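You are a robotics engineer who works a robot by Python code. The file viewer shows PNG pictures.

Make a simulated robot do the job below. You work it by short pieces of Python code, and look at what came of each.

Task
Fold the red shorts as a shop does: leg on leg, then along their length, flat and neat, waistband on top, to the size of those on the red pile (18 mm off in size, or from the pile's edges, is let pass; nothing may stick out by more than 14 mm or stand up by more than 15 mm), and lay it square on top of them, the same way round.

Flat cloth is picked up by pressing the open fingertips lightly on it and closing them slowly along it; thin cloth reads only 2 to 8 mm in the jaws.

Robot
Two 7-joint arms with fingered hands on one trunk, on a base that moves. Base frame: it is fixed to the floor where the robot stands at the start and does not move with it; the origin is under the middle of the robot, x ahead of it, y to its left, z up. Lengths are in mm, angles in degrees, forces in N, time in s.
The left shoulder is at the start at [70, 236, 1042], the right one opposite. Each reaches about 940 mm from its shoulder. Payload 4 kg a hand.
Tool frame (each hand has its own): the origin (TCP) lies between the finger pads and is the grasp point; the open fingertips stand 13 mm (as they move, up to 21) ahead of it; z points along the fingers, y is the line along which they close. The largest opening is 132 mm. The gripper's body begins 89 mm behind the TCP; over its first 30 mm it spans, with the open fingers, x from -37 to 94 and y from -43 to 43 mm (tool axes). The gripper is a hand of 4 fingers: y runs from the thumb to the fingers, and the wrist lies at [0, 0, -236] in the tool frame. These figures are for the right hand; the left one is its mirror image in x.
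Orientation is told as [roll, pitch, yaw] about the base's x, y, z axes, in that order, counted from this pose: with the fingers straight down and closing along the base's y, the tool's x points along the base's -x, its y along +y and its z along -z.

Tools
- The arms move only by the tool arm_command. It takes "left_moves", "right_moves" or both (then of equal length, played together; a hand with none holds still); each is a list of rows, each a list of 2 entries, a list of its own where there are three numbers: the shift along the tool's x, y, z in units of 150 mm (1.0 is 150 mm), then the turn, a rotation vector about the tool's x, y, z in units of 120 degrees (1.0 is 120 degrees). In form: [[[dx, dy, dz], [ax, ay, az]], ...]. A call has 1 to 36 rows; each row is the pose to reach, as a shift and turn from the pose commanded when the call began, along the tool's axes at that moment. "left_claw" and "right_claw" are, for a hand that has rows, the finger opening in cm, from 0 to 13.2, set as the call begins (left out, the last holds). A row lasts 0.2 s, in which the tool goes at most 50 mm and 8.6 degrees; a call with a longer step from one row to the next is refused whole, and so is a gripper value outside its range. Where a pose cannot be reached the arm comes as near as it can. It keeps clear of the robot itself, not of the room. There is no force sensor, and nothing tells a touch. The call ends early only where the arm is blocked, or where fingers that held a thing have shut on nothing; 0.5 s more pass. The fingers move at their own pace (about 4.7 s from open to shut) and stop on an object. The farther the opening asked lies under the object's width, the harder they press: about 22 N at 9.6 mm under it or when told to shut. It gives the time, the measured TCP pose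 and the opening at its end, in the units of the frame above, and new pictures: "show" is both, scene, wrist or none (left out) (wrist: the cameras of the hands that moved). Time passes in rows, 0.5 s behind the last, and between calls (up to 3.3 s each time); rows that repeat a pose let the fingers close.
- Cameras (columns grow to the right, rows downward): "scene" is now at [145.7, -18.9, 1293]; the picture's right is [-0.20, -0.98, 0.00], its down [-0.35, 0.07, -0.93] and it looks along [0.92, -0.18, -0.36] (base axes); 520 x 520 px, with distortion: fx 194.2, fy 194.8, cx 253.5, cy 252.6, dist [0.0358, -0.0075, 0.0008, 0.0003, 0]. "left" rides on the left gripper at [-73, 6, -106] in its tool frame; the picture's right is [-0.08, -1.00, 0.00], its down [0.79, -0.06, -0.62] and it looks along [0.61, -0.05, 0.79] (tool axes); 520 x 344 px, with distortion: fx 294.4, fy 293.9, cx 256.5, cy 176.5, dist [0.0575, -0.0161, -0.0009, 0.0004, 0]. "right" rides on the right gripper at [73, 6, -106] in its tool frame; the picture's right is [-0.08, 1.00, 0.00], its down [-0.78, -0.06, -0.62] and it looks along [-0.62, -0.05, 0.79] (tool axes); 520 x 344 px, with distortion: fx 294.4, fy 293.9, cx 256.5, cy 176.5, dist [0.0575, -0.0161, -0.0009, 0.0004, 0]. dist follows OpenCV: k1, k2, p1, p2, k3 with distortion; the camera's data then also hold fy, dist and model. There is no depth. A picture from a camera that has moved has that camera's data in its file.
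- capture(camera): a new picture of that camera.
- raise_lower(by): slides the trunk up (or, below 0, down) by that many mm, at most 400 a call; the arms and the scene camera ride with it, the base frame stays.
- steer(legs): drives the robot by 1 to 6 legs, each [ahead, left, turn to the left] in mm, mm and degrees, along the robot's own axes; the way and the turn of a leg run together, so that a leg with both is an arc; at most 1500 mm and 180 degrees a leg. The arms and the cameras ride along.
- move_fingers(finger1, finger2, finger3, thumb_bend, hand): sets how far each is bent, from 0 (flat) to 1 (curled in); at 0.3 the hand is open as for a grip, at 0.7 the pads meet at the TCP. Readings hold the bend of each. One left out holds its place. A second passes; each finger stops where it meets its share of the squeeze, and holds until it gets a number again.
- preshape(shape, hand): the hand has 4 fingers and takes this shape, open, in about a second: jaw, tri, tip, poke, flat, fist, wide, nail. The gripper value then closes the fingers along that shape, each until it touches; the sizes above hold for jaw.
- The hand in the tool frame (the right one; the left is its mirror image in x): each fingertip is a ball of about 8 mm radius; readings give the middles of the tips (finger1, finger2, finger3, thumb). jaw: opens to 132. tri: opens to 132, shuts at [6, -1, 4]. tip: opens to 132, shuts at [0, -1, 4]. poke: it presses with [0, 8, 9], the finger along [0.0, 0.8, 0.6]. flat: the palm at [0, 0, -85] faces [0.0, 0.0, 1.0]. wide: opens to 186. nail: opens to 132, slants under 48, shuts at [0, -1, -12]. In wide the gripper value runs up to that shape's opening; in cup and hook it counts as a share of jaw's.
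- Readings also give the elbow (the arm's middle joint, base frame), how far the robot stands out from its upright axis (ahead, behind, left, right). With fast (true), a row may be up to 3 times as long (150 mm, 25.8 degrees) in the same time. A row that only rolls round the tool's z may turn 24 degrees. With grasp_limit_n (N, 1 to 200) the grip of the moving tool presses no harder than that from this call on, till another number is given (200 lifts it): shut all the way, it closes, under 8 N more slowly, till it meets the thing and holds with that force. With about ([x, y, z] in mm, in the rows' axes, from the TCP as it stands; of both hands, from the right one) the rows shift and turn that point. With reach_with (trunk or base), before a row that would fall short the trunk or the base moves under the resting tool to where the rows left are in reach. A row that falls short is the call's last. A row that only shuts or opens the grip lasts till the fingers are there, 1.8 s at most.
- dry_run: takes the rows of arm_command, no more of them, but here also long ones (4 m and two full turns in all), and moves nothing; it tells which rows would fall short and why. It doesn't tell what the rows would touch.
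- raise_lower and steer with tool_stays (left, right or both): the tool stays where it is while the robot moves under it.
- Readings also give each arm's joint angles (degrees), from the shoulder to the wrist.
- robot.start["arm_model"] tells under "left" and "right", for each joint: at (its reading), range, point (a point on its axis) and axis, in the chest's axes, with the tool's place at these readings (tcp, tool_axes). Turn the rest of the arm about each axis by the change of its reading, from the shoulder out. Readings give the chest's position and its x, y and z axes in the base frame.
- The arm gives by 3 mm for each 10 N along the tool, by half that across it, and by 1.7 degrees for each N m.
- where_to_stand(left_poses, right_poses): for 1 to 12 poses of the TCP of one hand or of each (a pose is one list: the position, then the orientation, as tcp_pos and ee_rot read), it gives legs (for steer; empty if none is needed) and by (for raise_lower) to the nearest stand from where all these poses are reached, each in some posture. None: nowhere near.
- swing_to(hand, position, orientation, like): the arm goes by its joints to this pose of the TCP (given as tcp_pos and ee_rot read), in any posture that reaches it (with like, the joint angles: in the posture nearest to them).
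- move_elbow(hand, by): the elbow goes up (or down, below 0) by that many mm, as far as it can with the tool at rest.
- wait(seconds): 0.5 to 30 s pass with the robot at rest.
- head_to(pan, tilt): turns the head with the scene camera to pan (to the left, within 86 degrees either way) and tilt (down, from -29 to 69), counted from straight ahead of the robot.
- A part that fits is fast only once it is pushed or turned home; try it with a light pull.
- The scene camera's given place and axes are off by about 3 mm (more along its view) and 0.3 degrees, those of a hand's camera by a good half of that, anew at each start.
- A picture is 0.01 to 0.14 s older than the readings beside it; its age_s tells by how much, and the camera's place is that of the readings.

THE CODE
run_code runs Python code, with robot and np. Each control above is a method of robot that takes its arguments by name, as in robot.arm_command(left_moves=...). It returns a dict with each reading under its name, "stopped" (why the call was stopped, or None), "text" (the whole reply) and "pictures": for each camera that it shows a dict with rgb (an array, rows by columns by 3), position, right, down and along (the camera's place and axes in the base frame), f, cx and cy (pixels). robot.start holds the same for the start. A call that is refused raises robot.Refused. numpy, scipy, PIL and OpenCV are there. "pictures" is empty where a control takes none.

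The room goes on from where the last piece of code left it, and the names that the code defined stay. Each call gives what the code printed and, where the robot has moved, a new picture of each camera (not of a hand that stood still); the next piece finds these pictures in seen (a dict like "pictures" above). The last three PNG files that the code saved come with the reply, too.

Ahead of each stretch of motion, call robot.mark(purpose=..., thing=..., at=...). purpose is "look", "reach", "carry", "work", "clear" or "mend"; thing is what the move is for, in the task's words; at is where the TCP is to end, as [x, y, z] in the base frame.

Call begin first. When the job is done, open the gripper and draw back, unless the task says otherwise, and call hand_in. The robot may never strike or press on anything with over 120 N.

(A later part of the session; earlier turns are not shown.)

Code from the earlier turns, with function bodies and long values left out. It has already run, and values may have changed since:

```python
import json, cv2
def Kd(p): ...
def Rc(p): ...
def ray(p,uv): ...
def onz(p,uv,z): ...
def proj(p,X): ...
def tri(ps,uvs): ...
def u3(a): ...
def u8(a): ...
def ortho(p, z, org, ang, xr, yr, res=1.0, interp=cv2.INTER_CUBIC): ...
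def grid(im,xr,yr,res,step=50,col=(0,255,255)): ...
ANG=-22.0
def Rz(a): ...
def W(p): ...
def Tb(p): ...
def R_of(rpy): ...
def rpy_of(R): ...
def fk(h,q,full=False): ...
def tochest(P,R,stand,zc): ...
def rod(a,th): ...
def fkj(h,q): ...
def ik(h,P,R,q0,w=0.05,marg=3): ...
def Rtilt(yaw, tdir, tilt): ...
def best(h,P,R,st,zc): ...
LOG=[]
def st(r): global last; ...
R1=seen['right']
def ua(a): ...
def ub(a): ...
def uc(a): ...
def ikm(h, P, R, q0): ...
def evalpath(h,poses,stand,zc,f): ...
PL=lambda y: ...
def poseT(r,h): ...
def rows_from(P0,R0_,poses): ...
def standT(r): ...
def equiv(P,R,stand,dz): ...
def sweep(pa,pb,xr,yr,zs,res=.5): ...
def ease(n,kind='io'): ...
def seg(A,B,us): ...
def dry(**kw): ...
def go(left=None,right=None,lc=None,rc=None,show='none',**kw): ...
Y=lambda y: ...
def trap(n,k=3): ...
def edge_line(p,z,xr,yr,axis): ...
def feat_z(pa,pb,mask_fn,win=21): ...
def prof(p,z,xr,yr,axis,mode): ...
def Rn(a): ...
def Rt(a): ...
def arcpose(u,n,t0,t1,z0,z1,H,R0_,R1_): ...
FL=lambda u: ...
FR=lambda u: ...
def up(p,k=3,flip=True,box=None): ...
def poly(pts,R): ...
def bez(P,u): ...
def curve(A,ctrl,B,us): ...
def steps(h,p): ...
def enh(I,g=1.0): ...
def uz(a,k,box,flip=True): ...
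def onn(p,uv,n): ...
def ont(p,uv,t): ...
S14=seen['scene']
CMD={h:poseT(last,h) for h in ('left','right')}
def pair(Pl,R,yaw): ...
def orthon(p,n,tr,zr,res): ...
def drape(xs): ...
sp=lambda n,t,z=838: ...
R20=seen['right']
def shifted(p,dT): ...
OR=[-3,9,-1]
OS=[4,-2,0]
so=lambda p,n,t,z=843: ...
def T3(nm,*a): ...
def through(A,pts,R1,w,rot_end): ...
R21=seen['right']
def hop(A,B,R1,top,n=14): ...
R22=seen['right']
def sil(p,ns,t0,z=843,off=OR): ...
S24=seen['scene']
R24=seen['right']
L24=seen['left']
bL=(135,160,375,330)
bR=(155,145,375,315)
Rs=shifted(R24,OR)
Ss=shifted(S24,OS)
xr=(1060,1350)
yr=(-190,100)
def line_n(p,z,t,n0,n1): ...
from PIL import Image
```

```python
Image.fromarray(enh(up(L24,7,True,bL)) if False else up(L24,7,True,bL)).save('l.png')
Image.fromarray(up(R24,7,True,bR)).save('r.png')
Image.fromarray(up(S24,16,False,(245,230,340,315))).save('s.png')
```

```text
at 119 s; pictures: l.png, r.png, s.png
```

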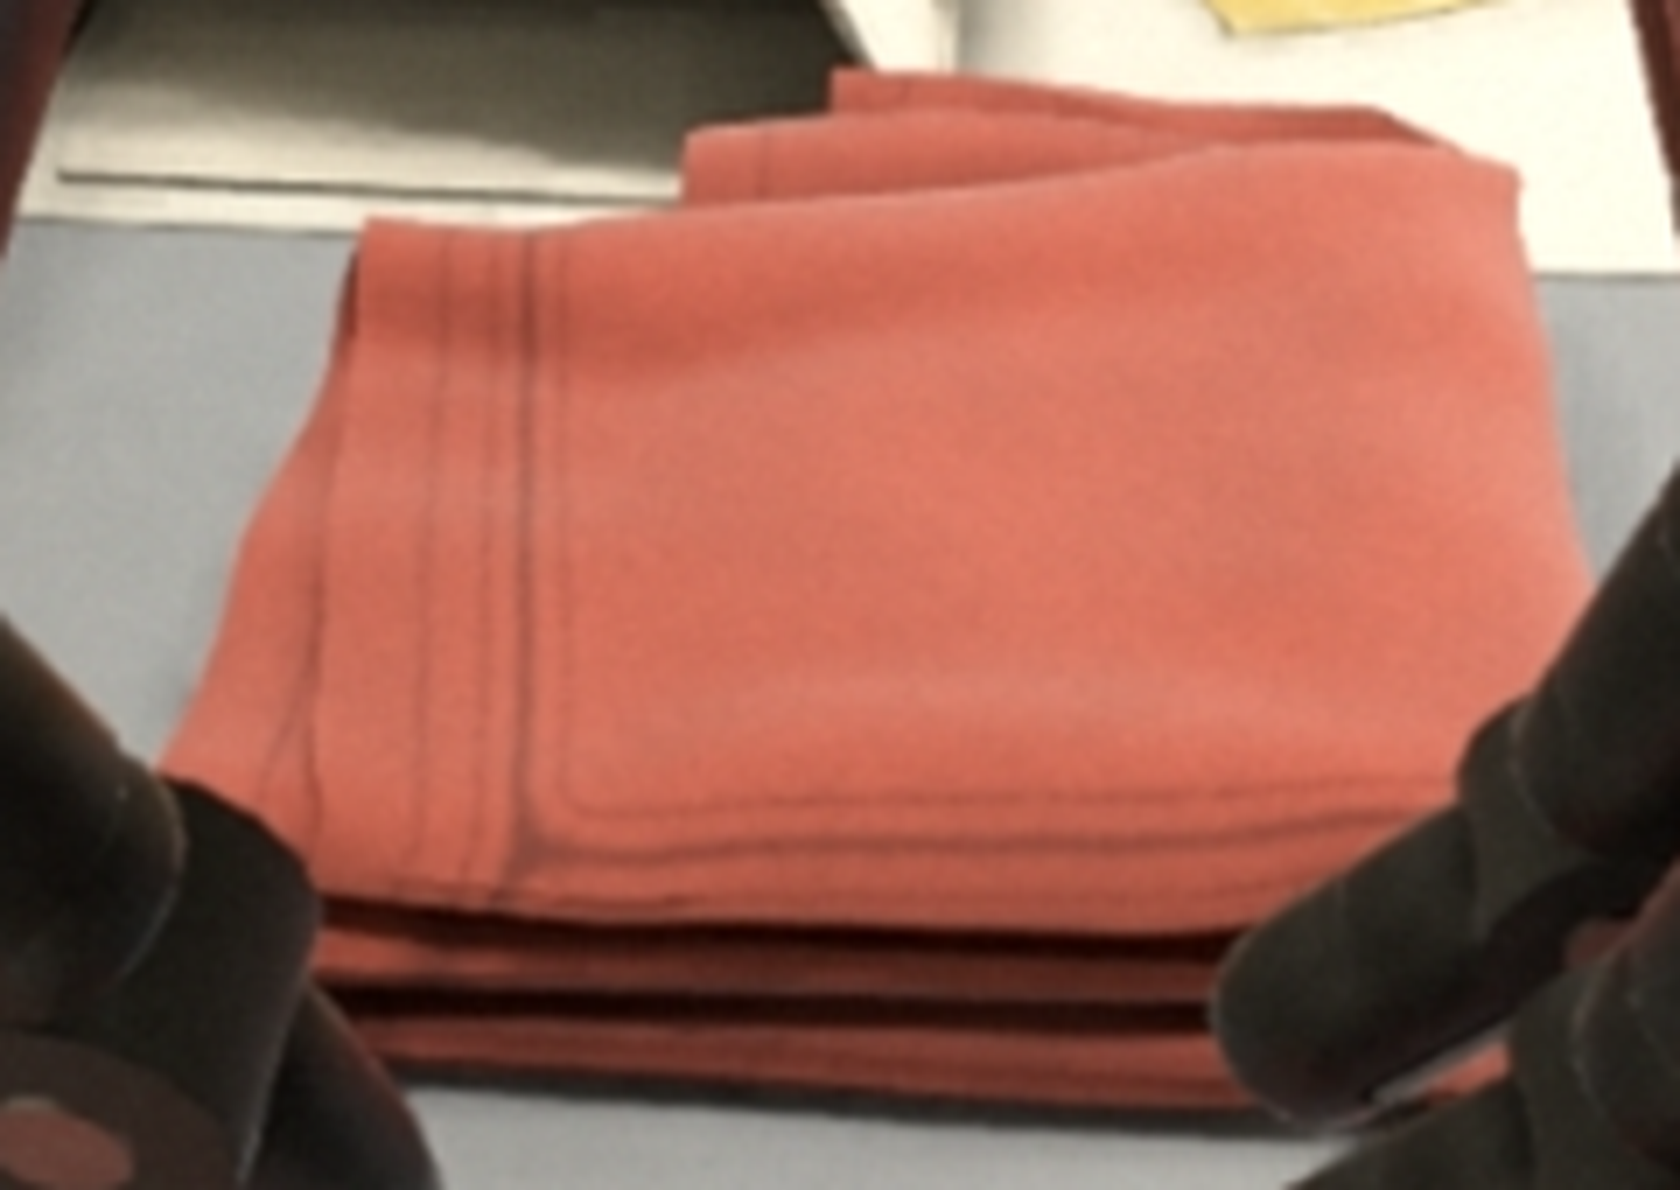

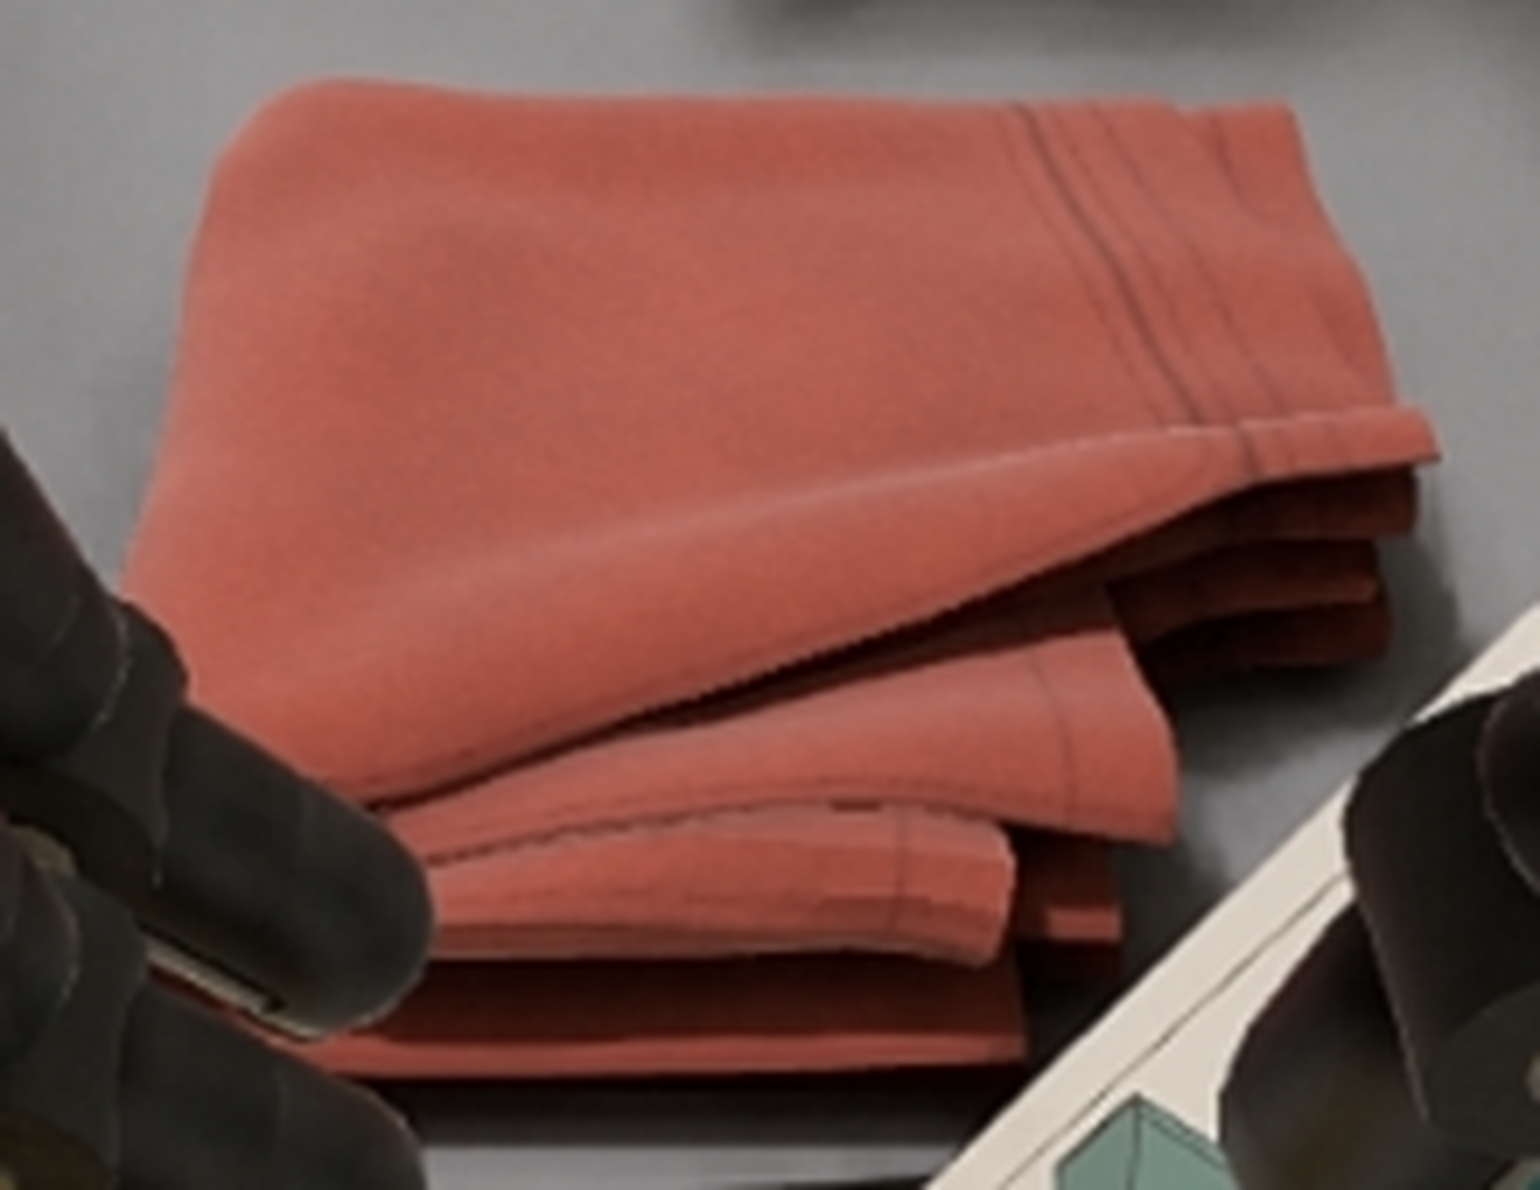

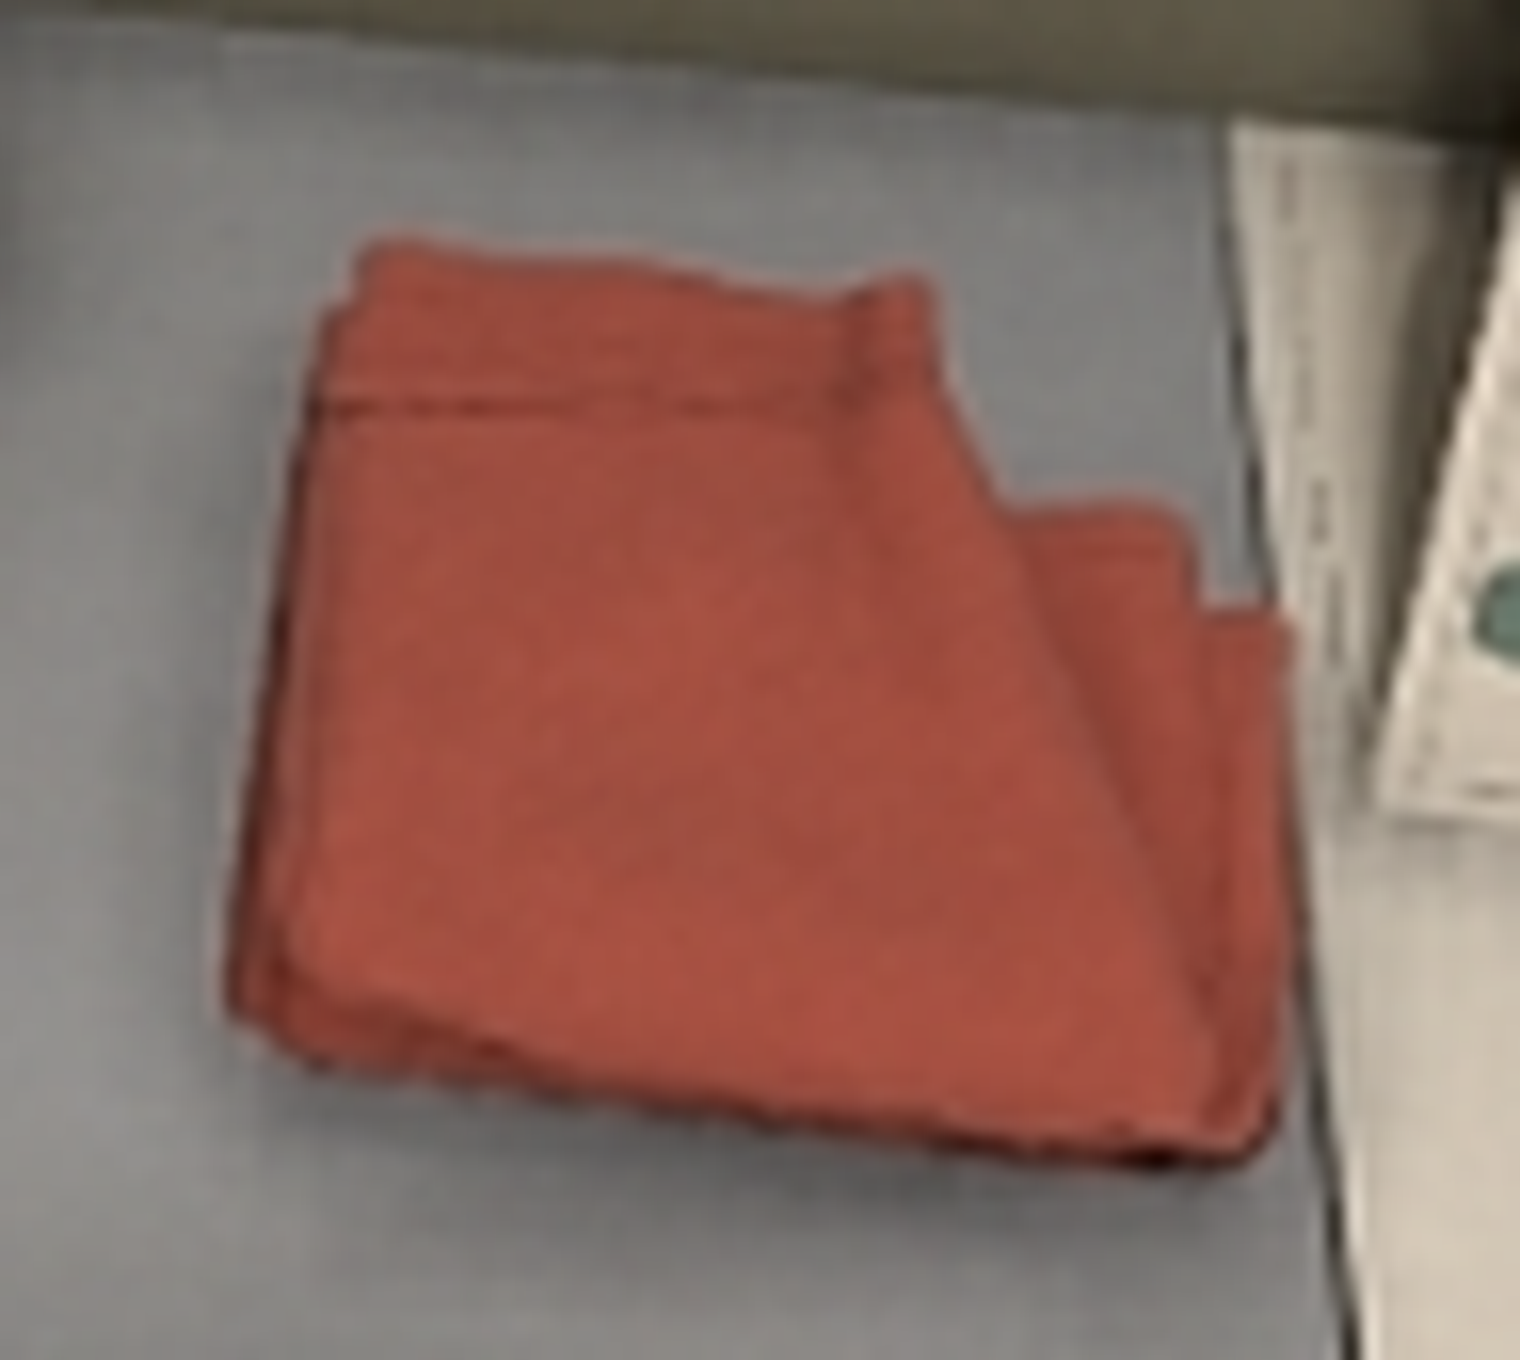

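```python
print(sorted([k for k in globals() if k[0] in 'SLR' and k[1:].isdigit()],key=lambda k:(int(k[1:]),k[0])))
for i,r in enumerate(LOG):
    s=''
    for h in ('left','right'):
        P,R=poseT(r,h);s+=f" | {h[0]} {np.round(P).astype(int).tolist()} {np.round(rpy_of(R)).astype(int).tolist()} o{r[h+'_opening']}"
    print(i,r['clock'],s,list(r['pictures'].keys()))
```

```text
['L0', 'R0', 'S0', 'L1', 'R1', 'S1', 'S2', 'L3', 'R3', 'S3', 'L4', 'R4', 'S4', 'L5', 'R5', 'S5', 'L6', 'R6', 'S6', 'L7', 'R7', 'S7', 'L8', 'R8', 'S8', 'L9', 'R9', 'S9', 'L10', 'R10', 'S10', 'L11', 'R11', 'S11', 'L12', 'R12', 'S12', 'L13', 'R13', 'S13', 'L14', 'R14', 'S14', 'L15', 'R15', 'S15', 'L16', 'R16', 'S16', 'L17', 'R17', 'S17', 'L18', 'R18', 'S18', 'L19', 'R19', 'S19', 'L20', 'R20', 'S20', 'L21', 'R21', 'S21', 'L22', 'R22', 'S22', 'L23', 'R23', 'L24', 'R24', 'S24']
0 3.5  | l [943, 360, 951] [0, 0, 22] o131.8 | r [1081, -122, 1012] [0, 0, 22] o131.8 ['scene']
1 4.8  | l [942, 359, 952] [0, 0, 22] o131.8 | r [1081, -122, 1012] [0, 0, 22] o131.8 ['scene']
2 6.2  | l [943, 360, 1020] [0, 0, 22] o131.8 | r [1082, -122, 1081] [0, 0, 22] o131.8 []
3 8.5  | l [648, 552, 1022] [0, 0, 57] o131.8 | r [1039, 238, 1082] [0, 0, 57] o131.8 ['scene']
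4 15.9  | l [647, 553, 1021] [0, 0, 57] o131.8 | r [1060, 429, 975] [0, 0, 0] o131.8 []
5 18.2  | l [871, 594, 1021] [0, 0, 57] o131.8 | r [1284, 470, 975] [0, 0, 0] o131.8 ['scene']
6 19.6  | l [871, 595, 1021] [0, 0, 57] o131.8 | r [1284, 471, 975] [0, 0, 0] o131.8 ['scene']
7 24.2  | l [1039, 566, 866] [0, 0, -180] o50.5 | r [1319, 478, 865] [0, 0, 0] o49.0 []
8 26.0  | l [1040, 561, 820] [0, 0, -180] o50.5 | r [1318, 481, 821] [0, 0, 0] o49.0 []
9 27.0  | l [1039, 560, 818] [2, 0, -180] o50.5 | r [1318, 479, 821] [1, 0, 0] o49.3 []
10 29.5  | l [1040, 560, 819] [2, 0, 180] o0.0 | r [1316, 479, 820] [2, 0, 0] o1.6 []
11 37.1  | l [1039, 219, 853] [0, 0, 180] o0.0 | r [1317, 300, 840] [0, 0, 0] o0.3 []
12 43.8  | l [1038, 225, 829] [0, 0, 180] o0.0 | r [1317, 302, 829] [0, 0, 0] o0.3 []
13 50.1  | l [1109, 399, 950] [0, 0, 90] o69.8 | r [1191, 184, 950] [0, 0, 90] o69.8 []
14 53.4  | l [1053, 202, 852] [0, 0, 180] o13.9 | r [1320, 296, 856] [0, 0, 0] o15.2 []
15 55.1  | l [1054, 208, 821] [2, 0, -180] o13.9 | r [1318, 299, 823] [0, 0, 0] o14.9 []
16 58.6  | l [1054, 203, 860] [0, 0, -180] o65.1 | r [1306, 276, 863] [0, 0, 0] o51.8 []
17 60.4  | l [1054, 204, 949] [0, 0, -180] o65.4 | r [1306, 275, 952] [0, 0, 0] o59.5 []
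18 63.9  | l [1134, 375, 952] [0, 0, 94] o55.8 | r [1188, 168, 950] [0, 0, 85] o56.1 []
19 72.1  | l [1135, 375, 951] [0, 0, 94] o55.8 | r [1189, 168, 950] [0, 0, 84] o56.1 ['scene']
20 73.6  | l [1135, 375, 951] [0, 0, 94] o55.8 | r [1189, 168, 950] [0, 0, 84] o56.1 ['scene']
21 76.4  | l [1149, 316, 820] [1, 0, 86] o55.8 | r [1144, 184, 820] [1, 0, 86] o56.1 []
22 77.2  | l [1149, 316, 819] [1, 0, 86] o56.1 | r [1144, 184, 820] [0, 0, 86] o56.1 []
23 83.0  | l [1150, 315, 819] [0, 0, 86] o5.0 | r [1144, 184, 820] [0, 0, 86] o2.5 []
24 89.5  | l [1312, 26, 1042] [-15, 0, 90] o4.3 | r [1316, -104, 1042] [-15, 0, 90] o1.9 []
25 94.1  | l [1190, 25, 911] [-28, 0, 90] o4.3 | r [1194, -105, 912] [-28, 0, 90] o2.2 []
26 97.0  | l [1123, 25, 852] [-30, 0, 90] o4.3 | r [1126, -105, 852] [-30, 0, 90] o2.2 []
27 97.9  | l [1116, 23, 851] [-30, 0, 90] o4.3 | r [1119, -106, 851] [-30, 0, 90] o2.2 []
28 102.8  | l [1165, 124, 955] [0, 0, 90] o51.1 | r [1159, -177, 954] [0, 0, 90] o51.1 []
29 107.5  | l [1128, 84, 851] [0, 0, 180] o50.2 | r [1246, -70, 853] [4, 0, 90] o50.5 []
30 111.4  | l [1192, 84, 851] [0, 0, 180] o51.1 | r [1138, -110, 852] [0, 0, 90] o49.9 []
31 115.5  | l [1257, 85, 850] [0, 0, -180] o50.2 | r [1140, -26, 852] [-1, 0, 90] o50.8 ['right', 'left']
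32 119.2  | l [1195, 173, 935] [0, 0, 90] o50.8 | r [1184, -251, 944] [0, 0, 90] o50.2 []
at 119 s; pictures: none, as the robot has not moved
```

```python
def mont(names,k=2):
    ims=[]
    for nm in names:
        p=globals()[nm];I=up(p,k,True).copy();cv2.putText(I,nm+' '+str(np.round(Tb(p['position'])).astype(int).tolist()),(10,30),0,.9,(0,255,255),2);ims.append(I)
    rows=[np.hstack(ims[i:i+2]) for i in range(0,len(ims),2)]
    return np.vstack(rows)
Image.fromarray(mont(['R22','R23','L22','L23'])).resize((1872,1238),Image.LANCZOS).save('a.png')
Image.fromarray(mont(['R9','R10','R11','R12'])).resize((1872,1238),Image.LANCZOS).save('b.png')
Image.fromarray(mont(['L9','L12','L13','R13'])).resize((1872,1238),Image.LANCZOS).save('c.png')
```

```text
at 119 s; pictures: a.png, b.png, c.png
```

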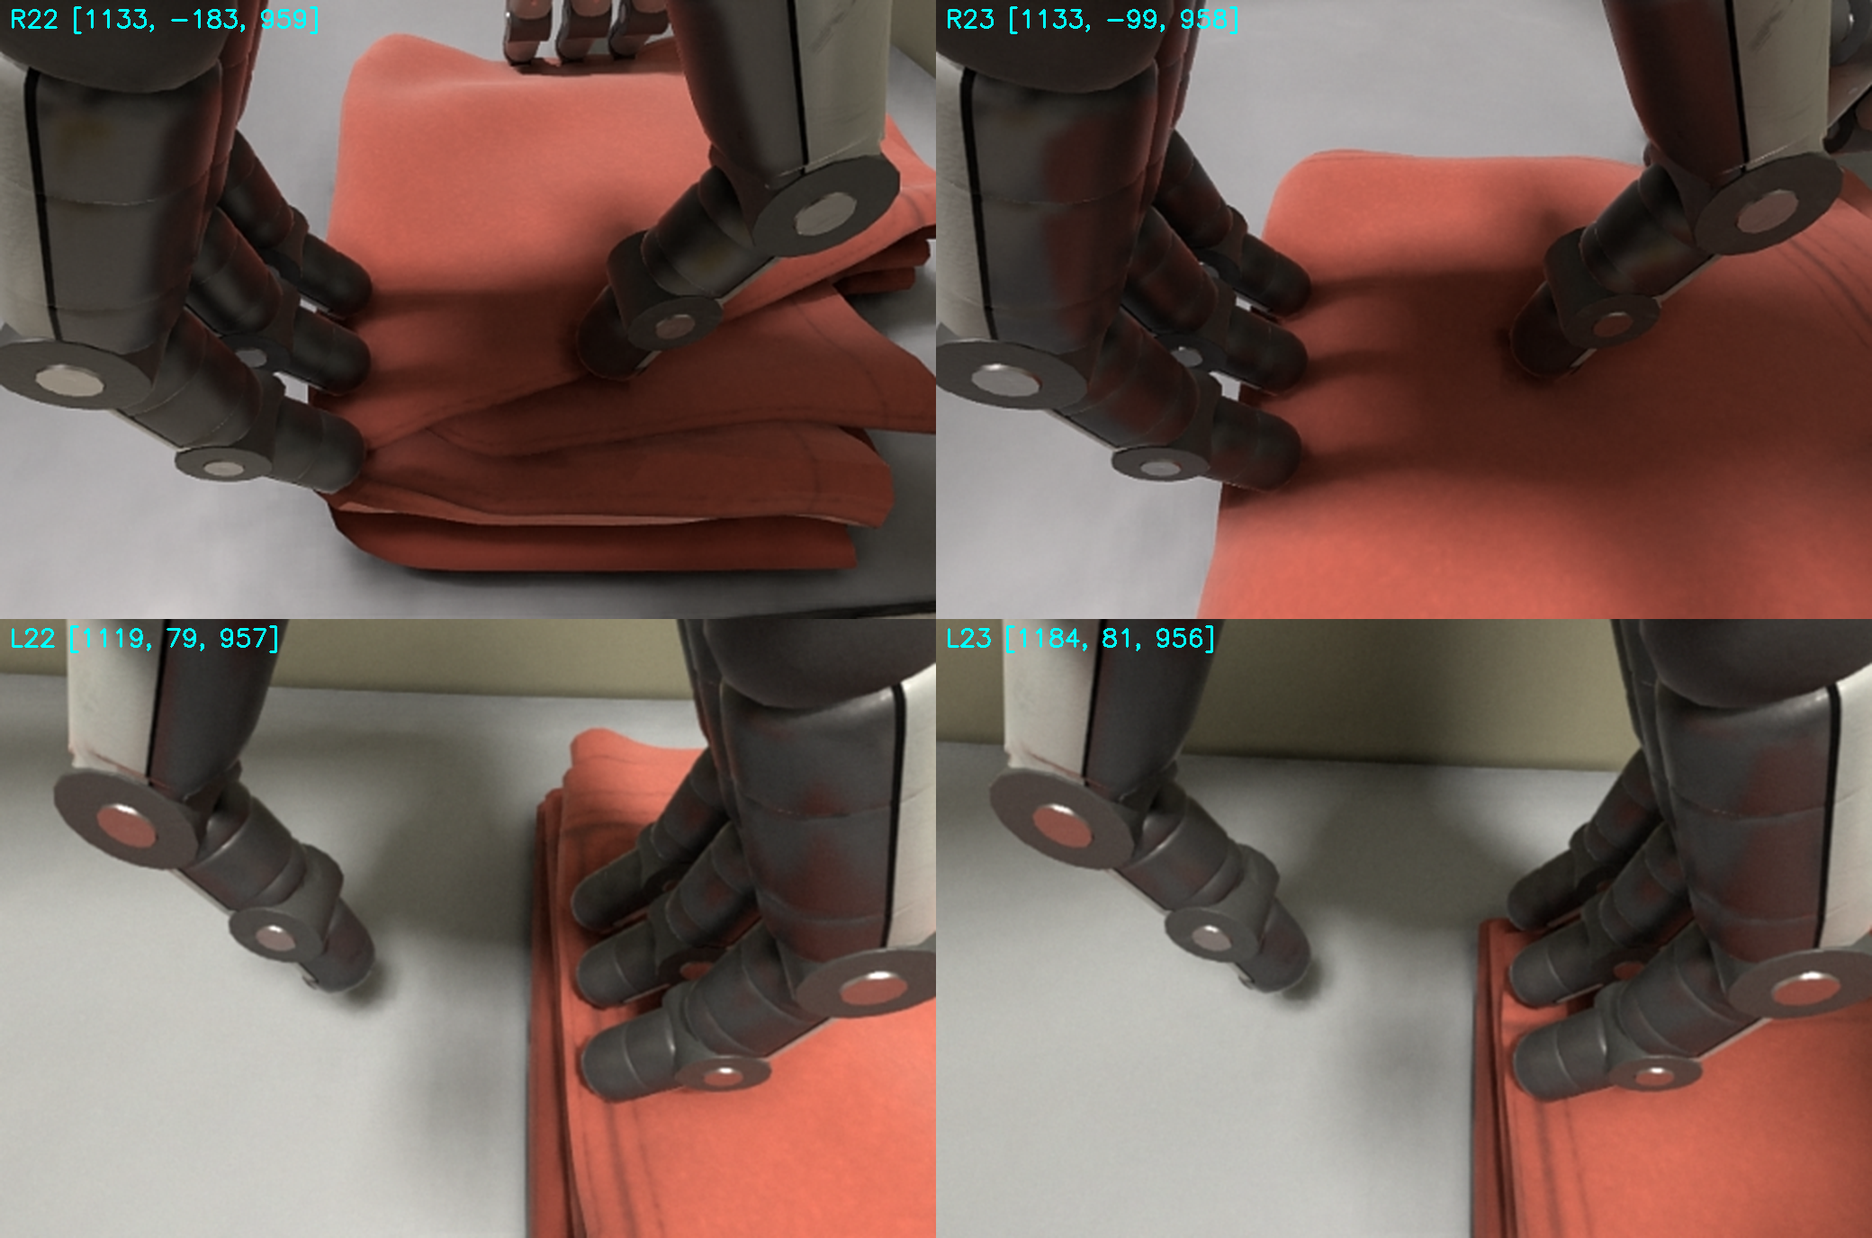

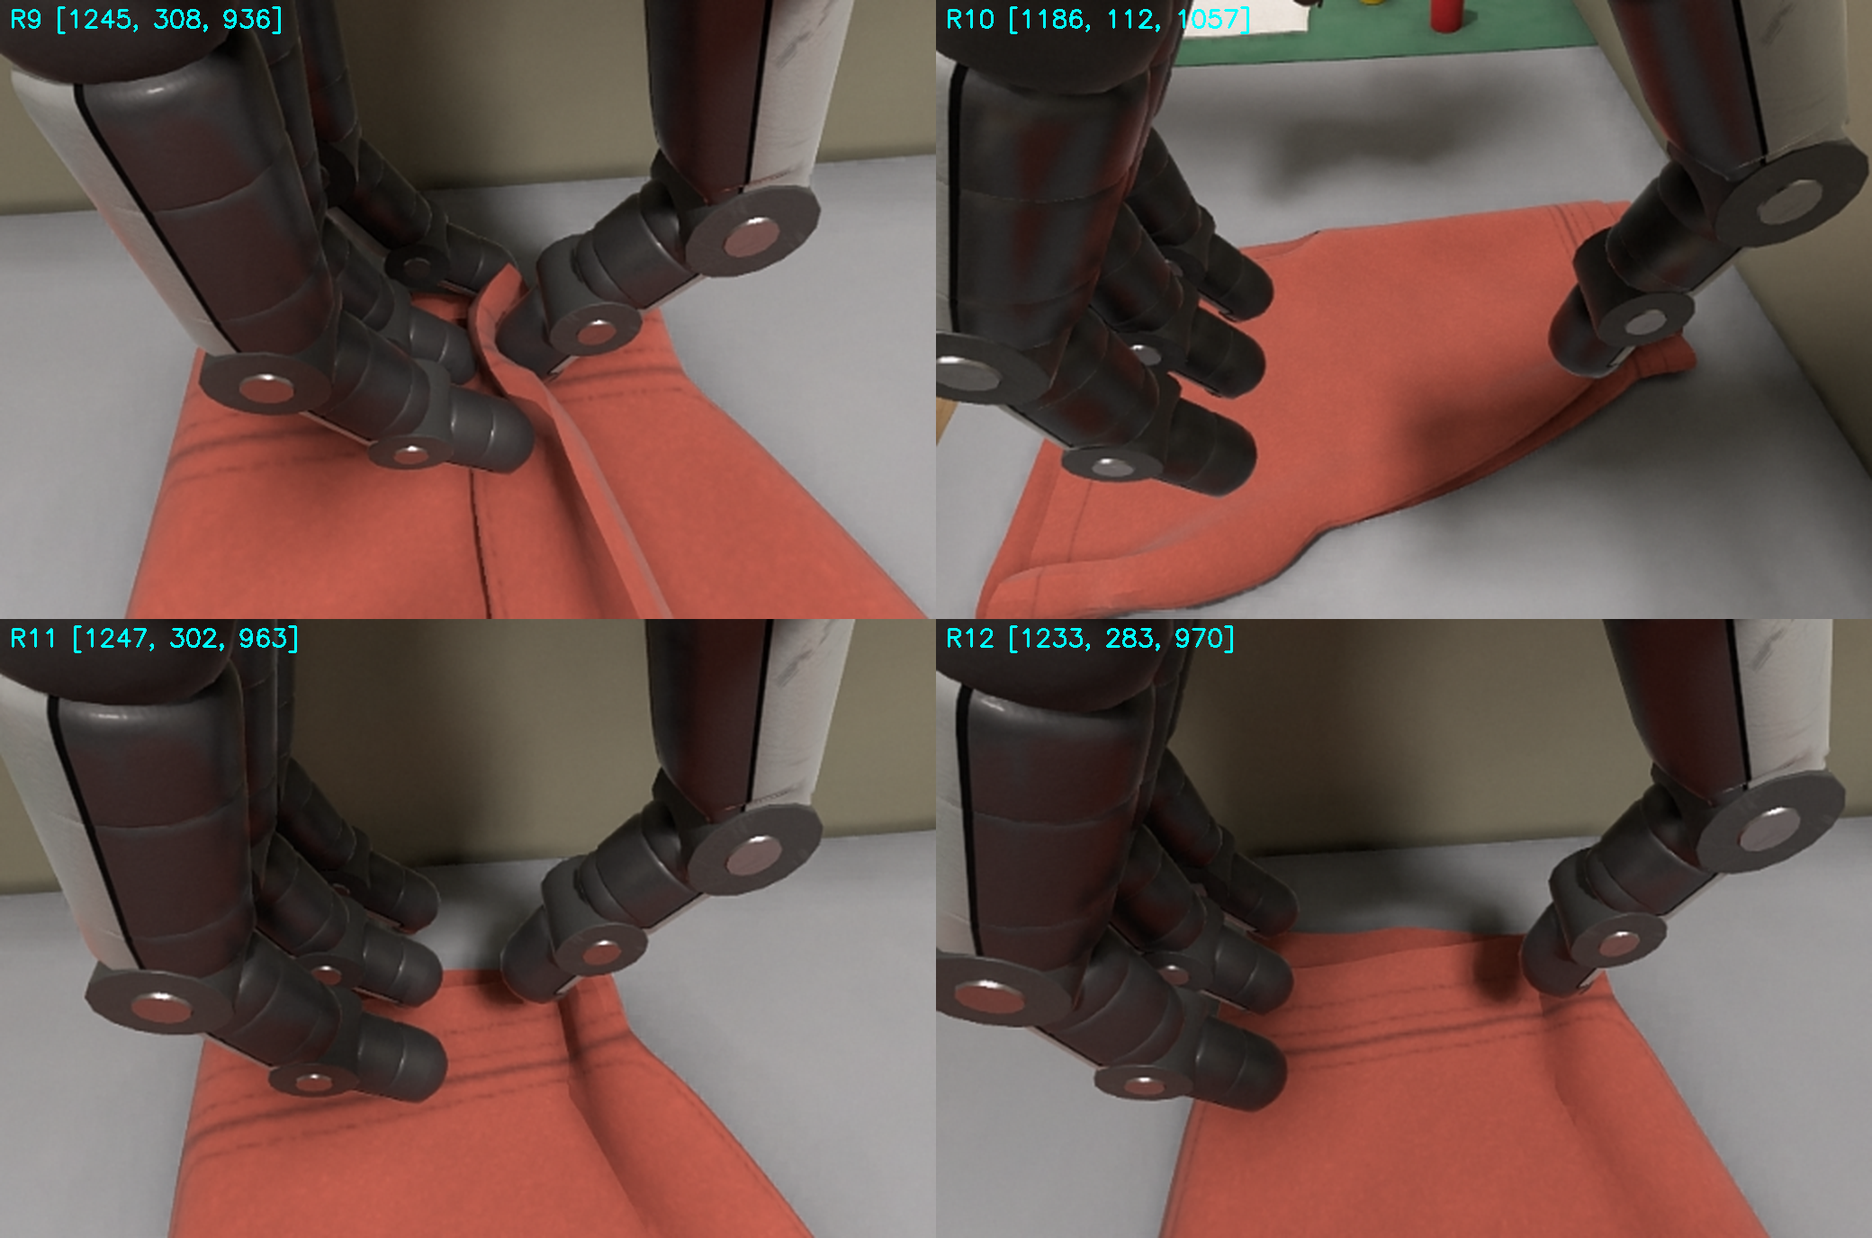

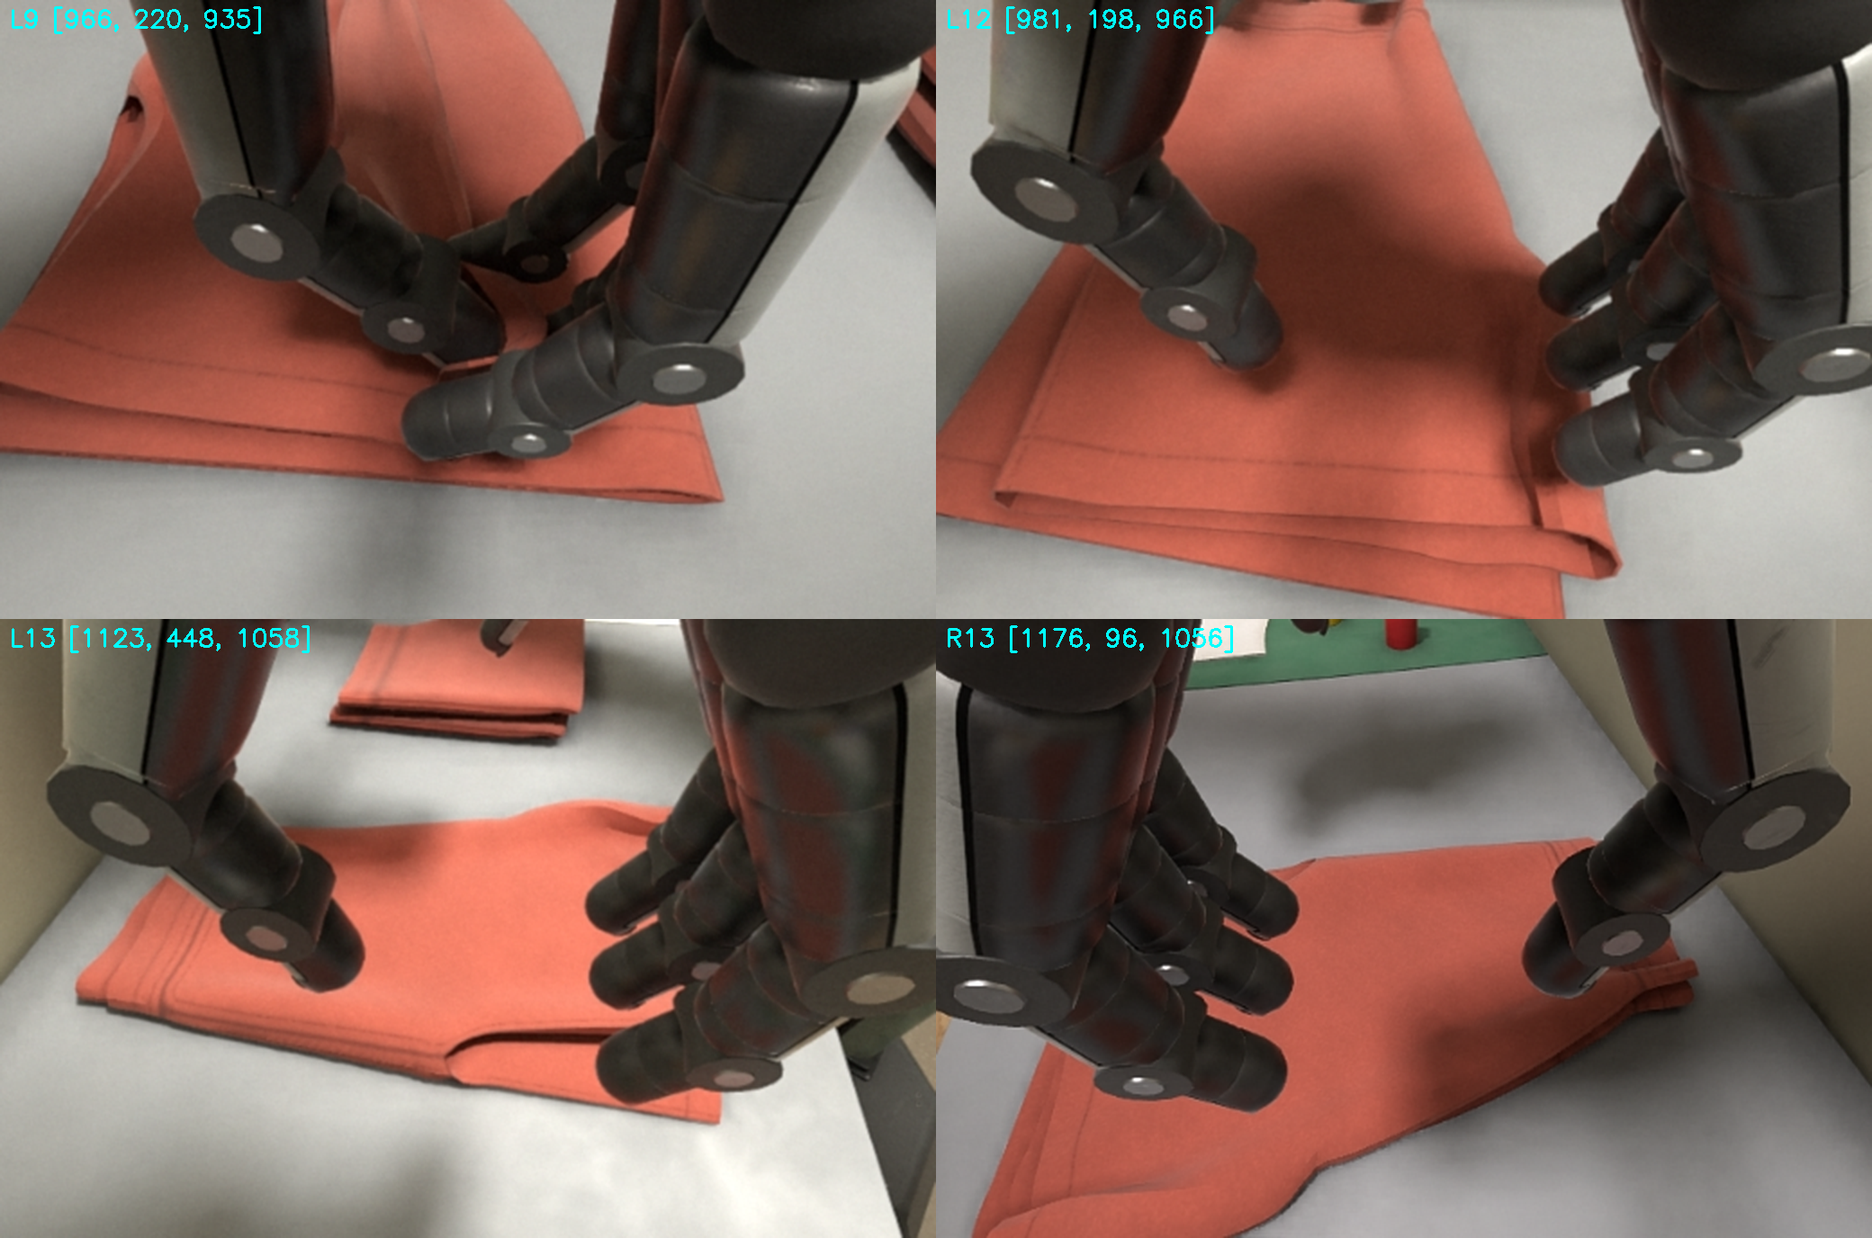

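```python
Image.fromarray(mont(['R20','R21','L20','L21'])).resize((1872,1238),Image.LANCZOS).save('a.png')
Image.fromarray(up(R21,5,True,(100,60,420,320))).save('b.png')
Image.fromarray(np.vstack([up(R20,7,True,(60,170,300,310)),up(R22,7,True,(0,130,240,270))])).save('c.png')
```

```text
at 119 s; pictures: a.png, b.png, c.png
```

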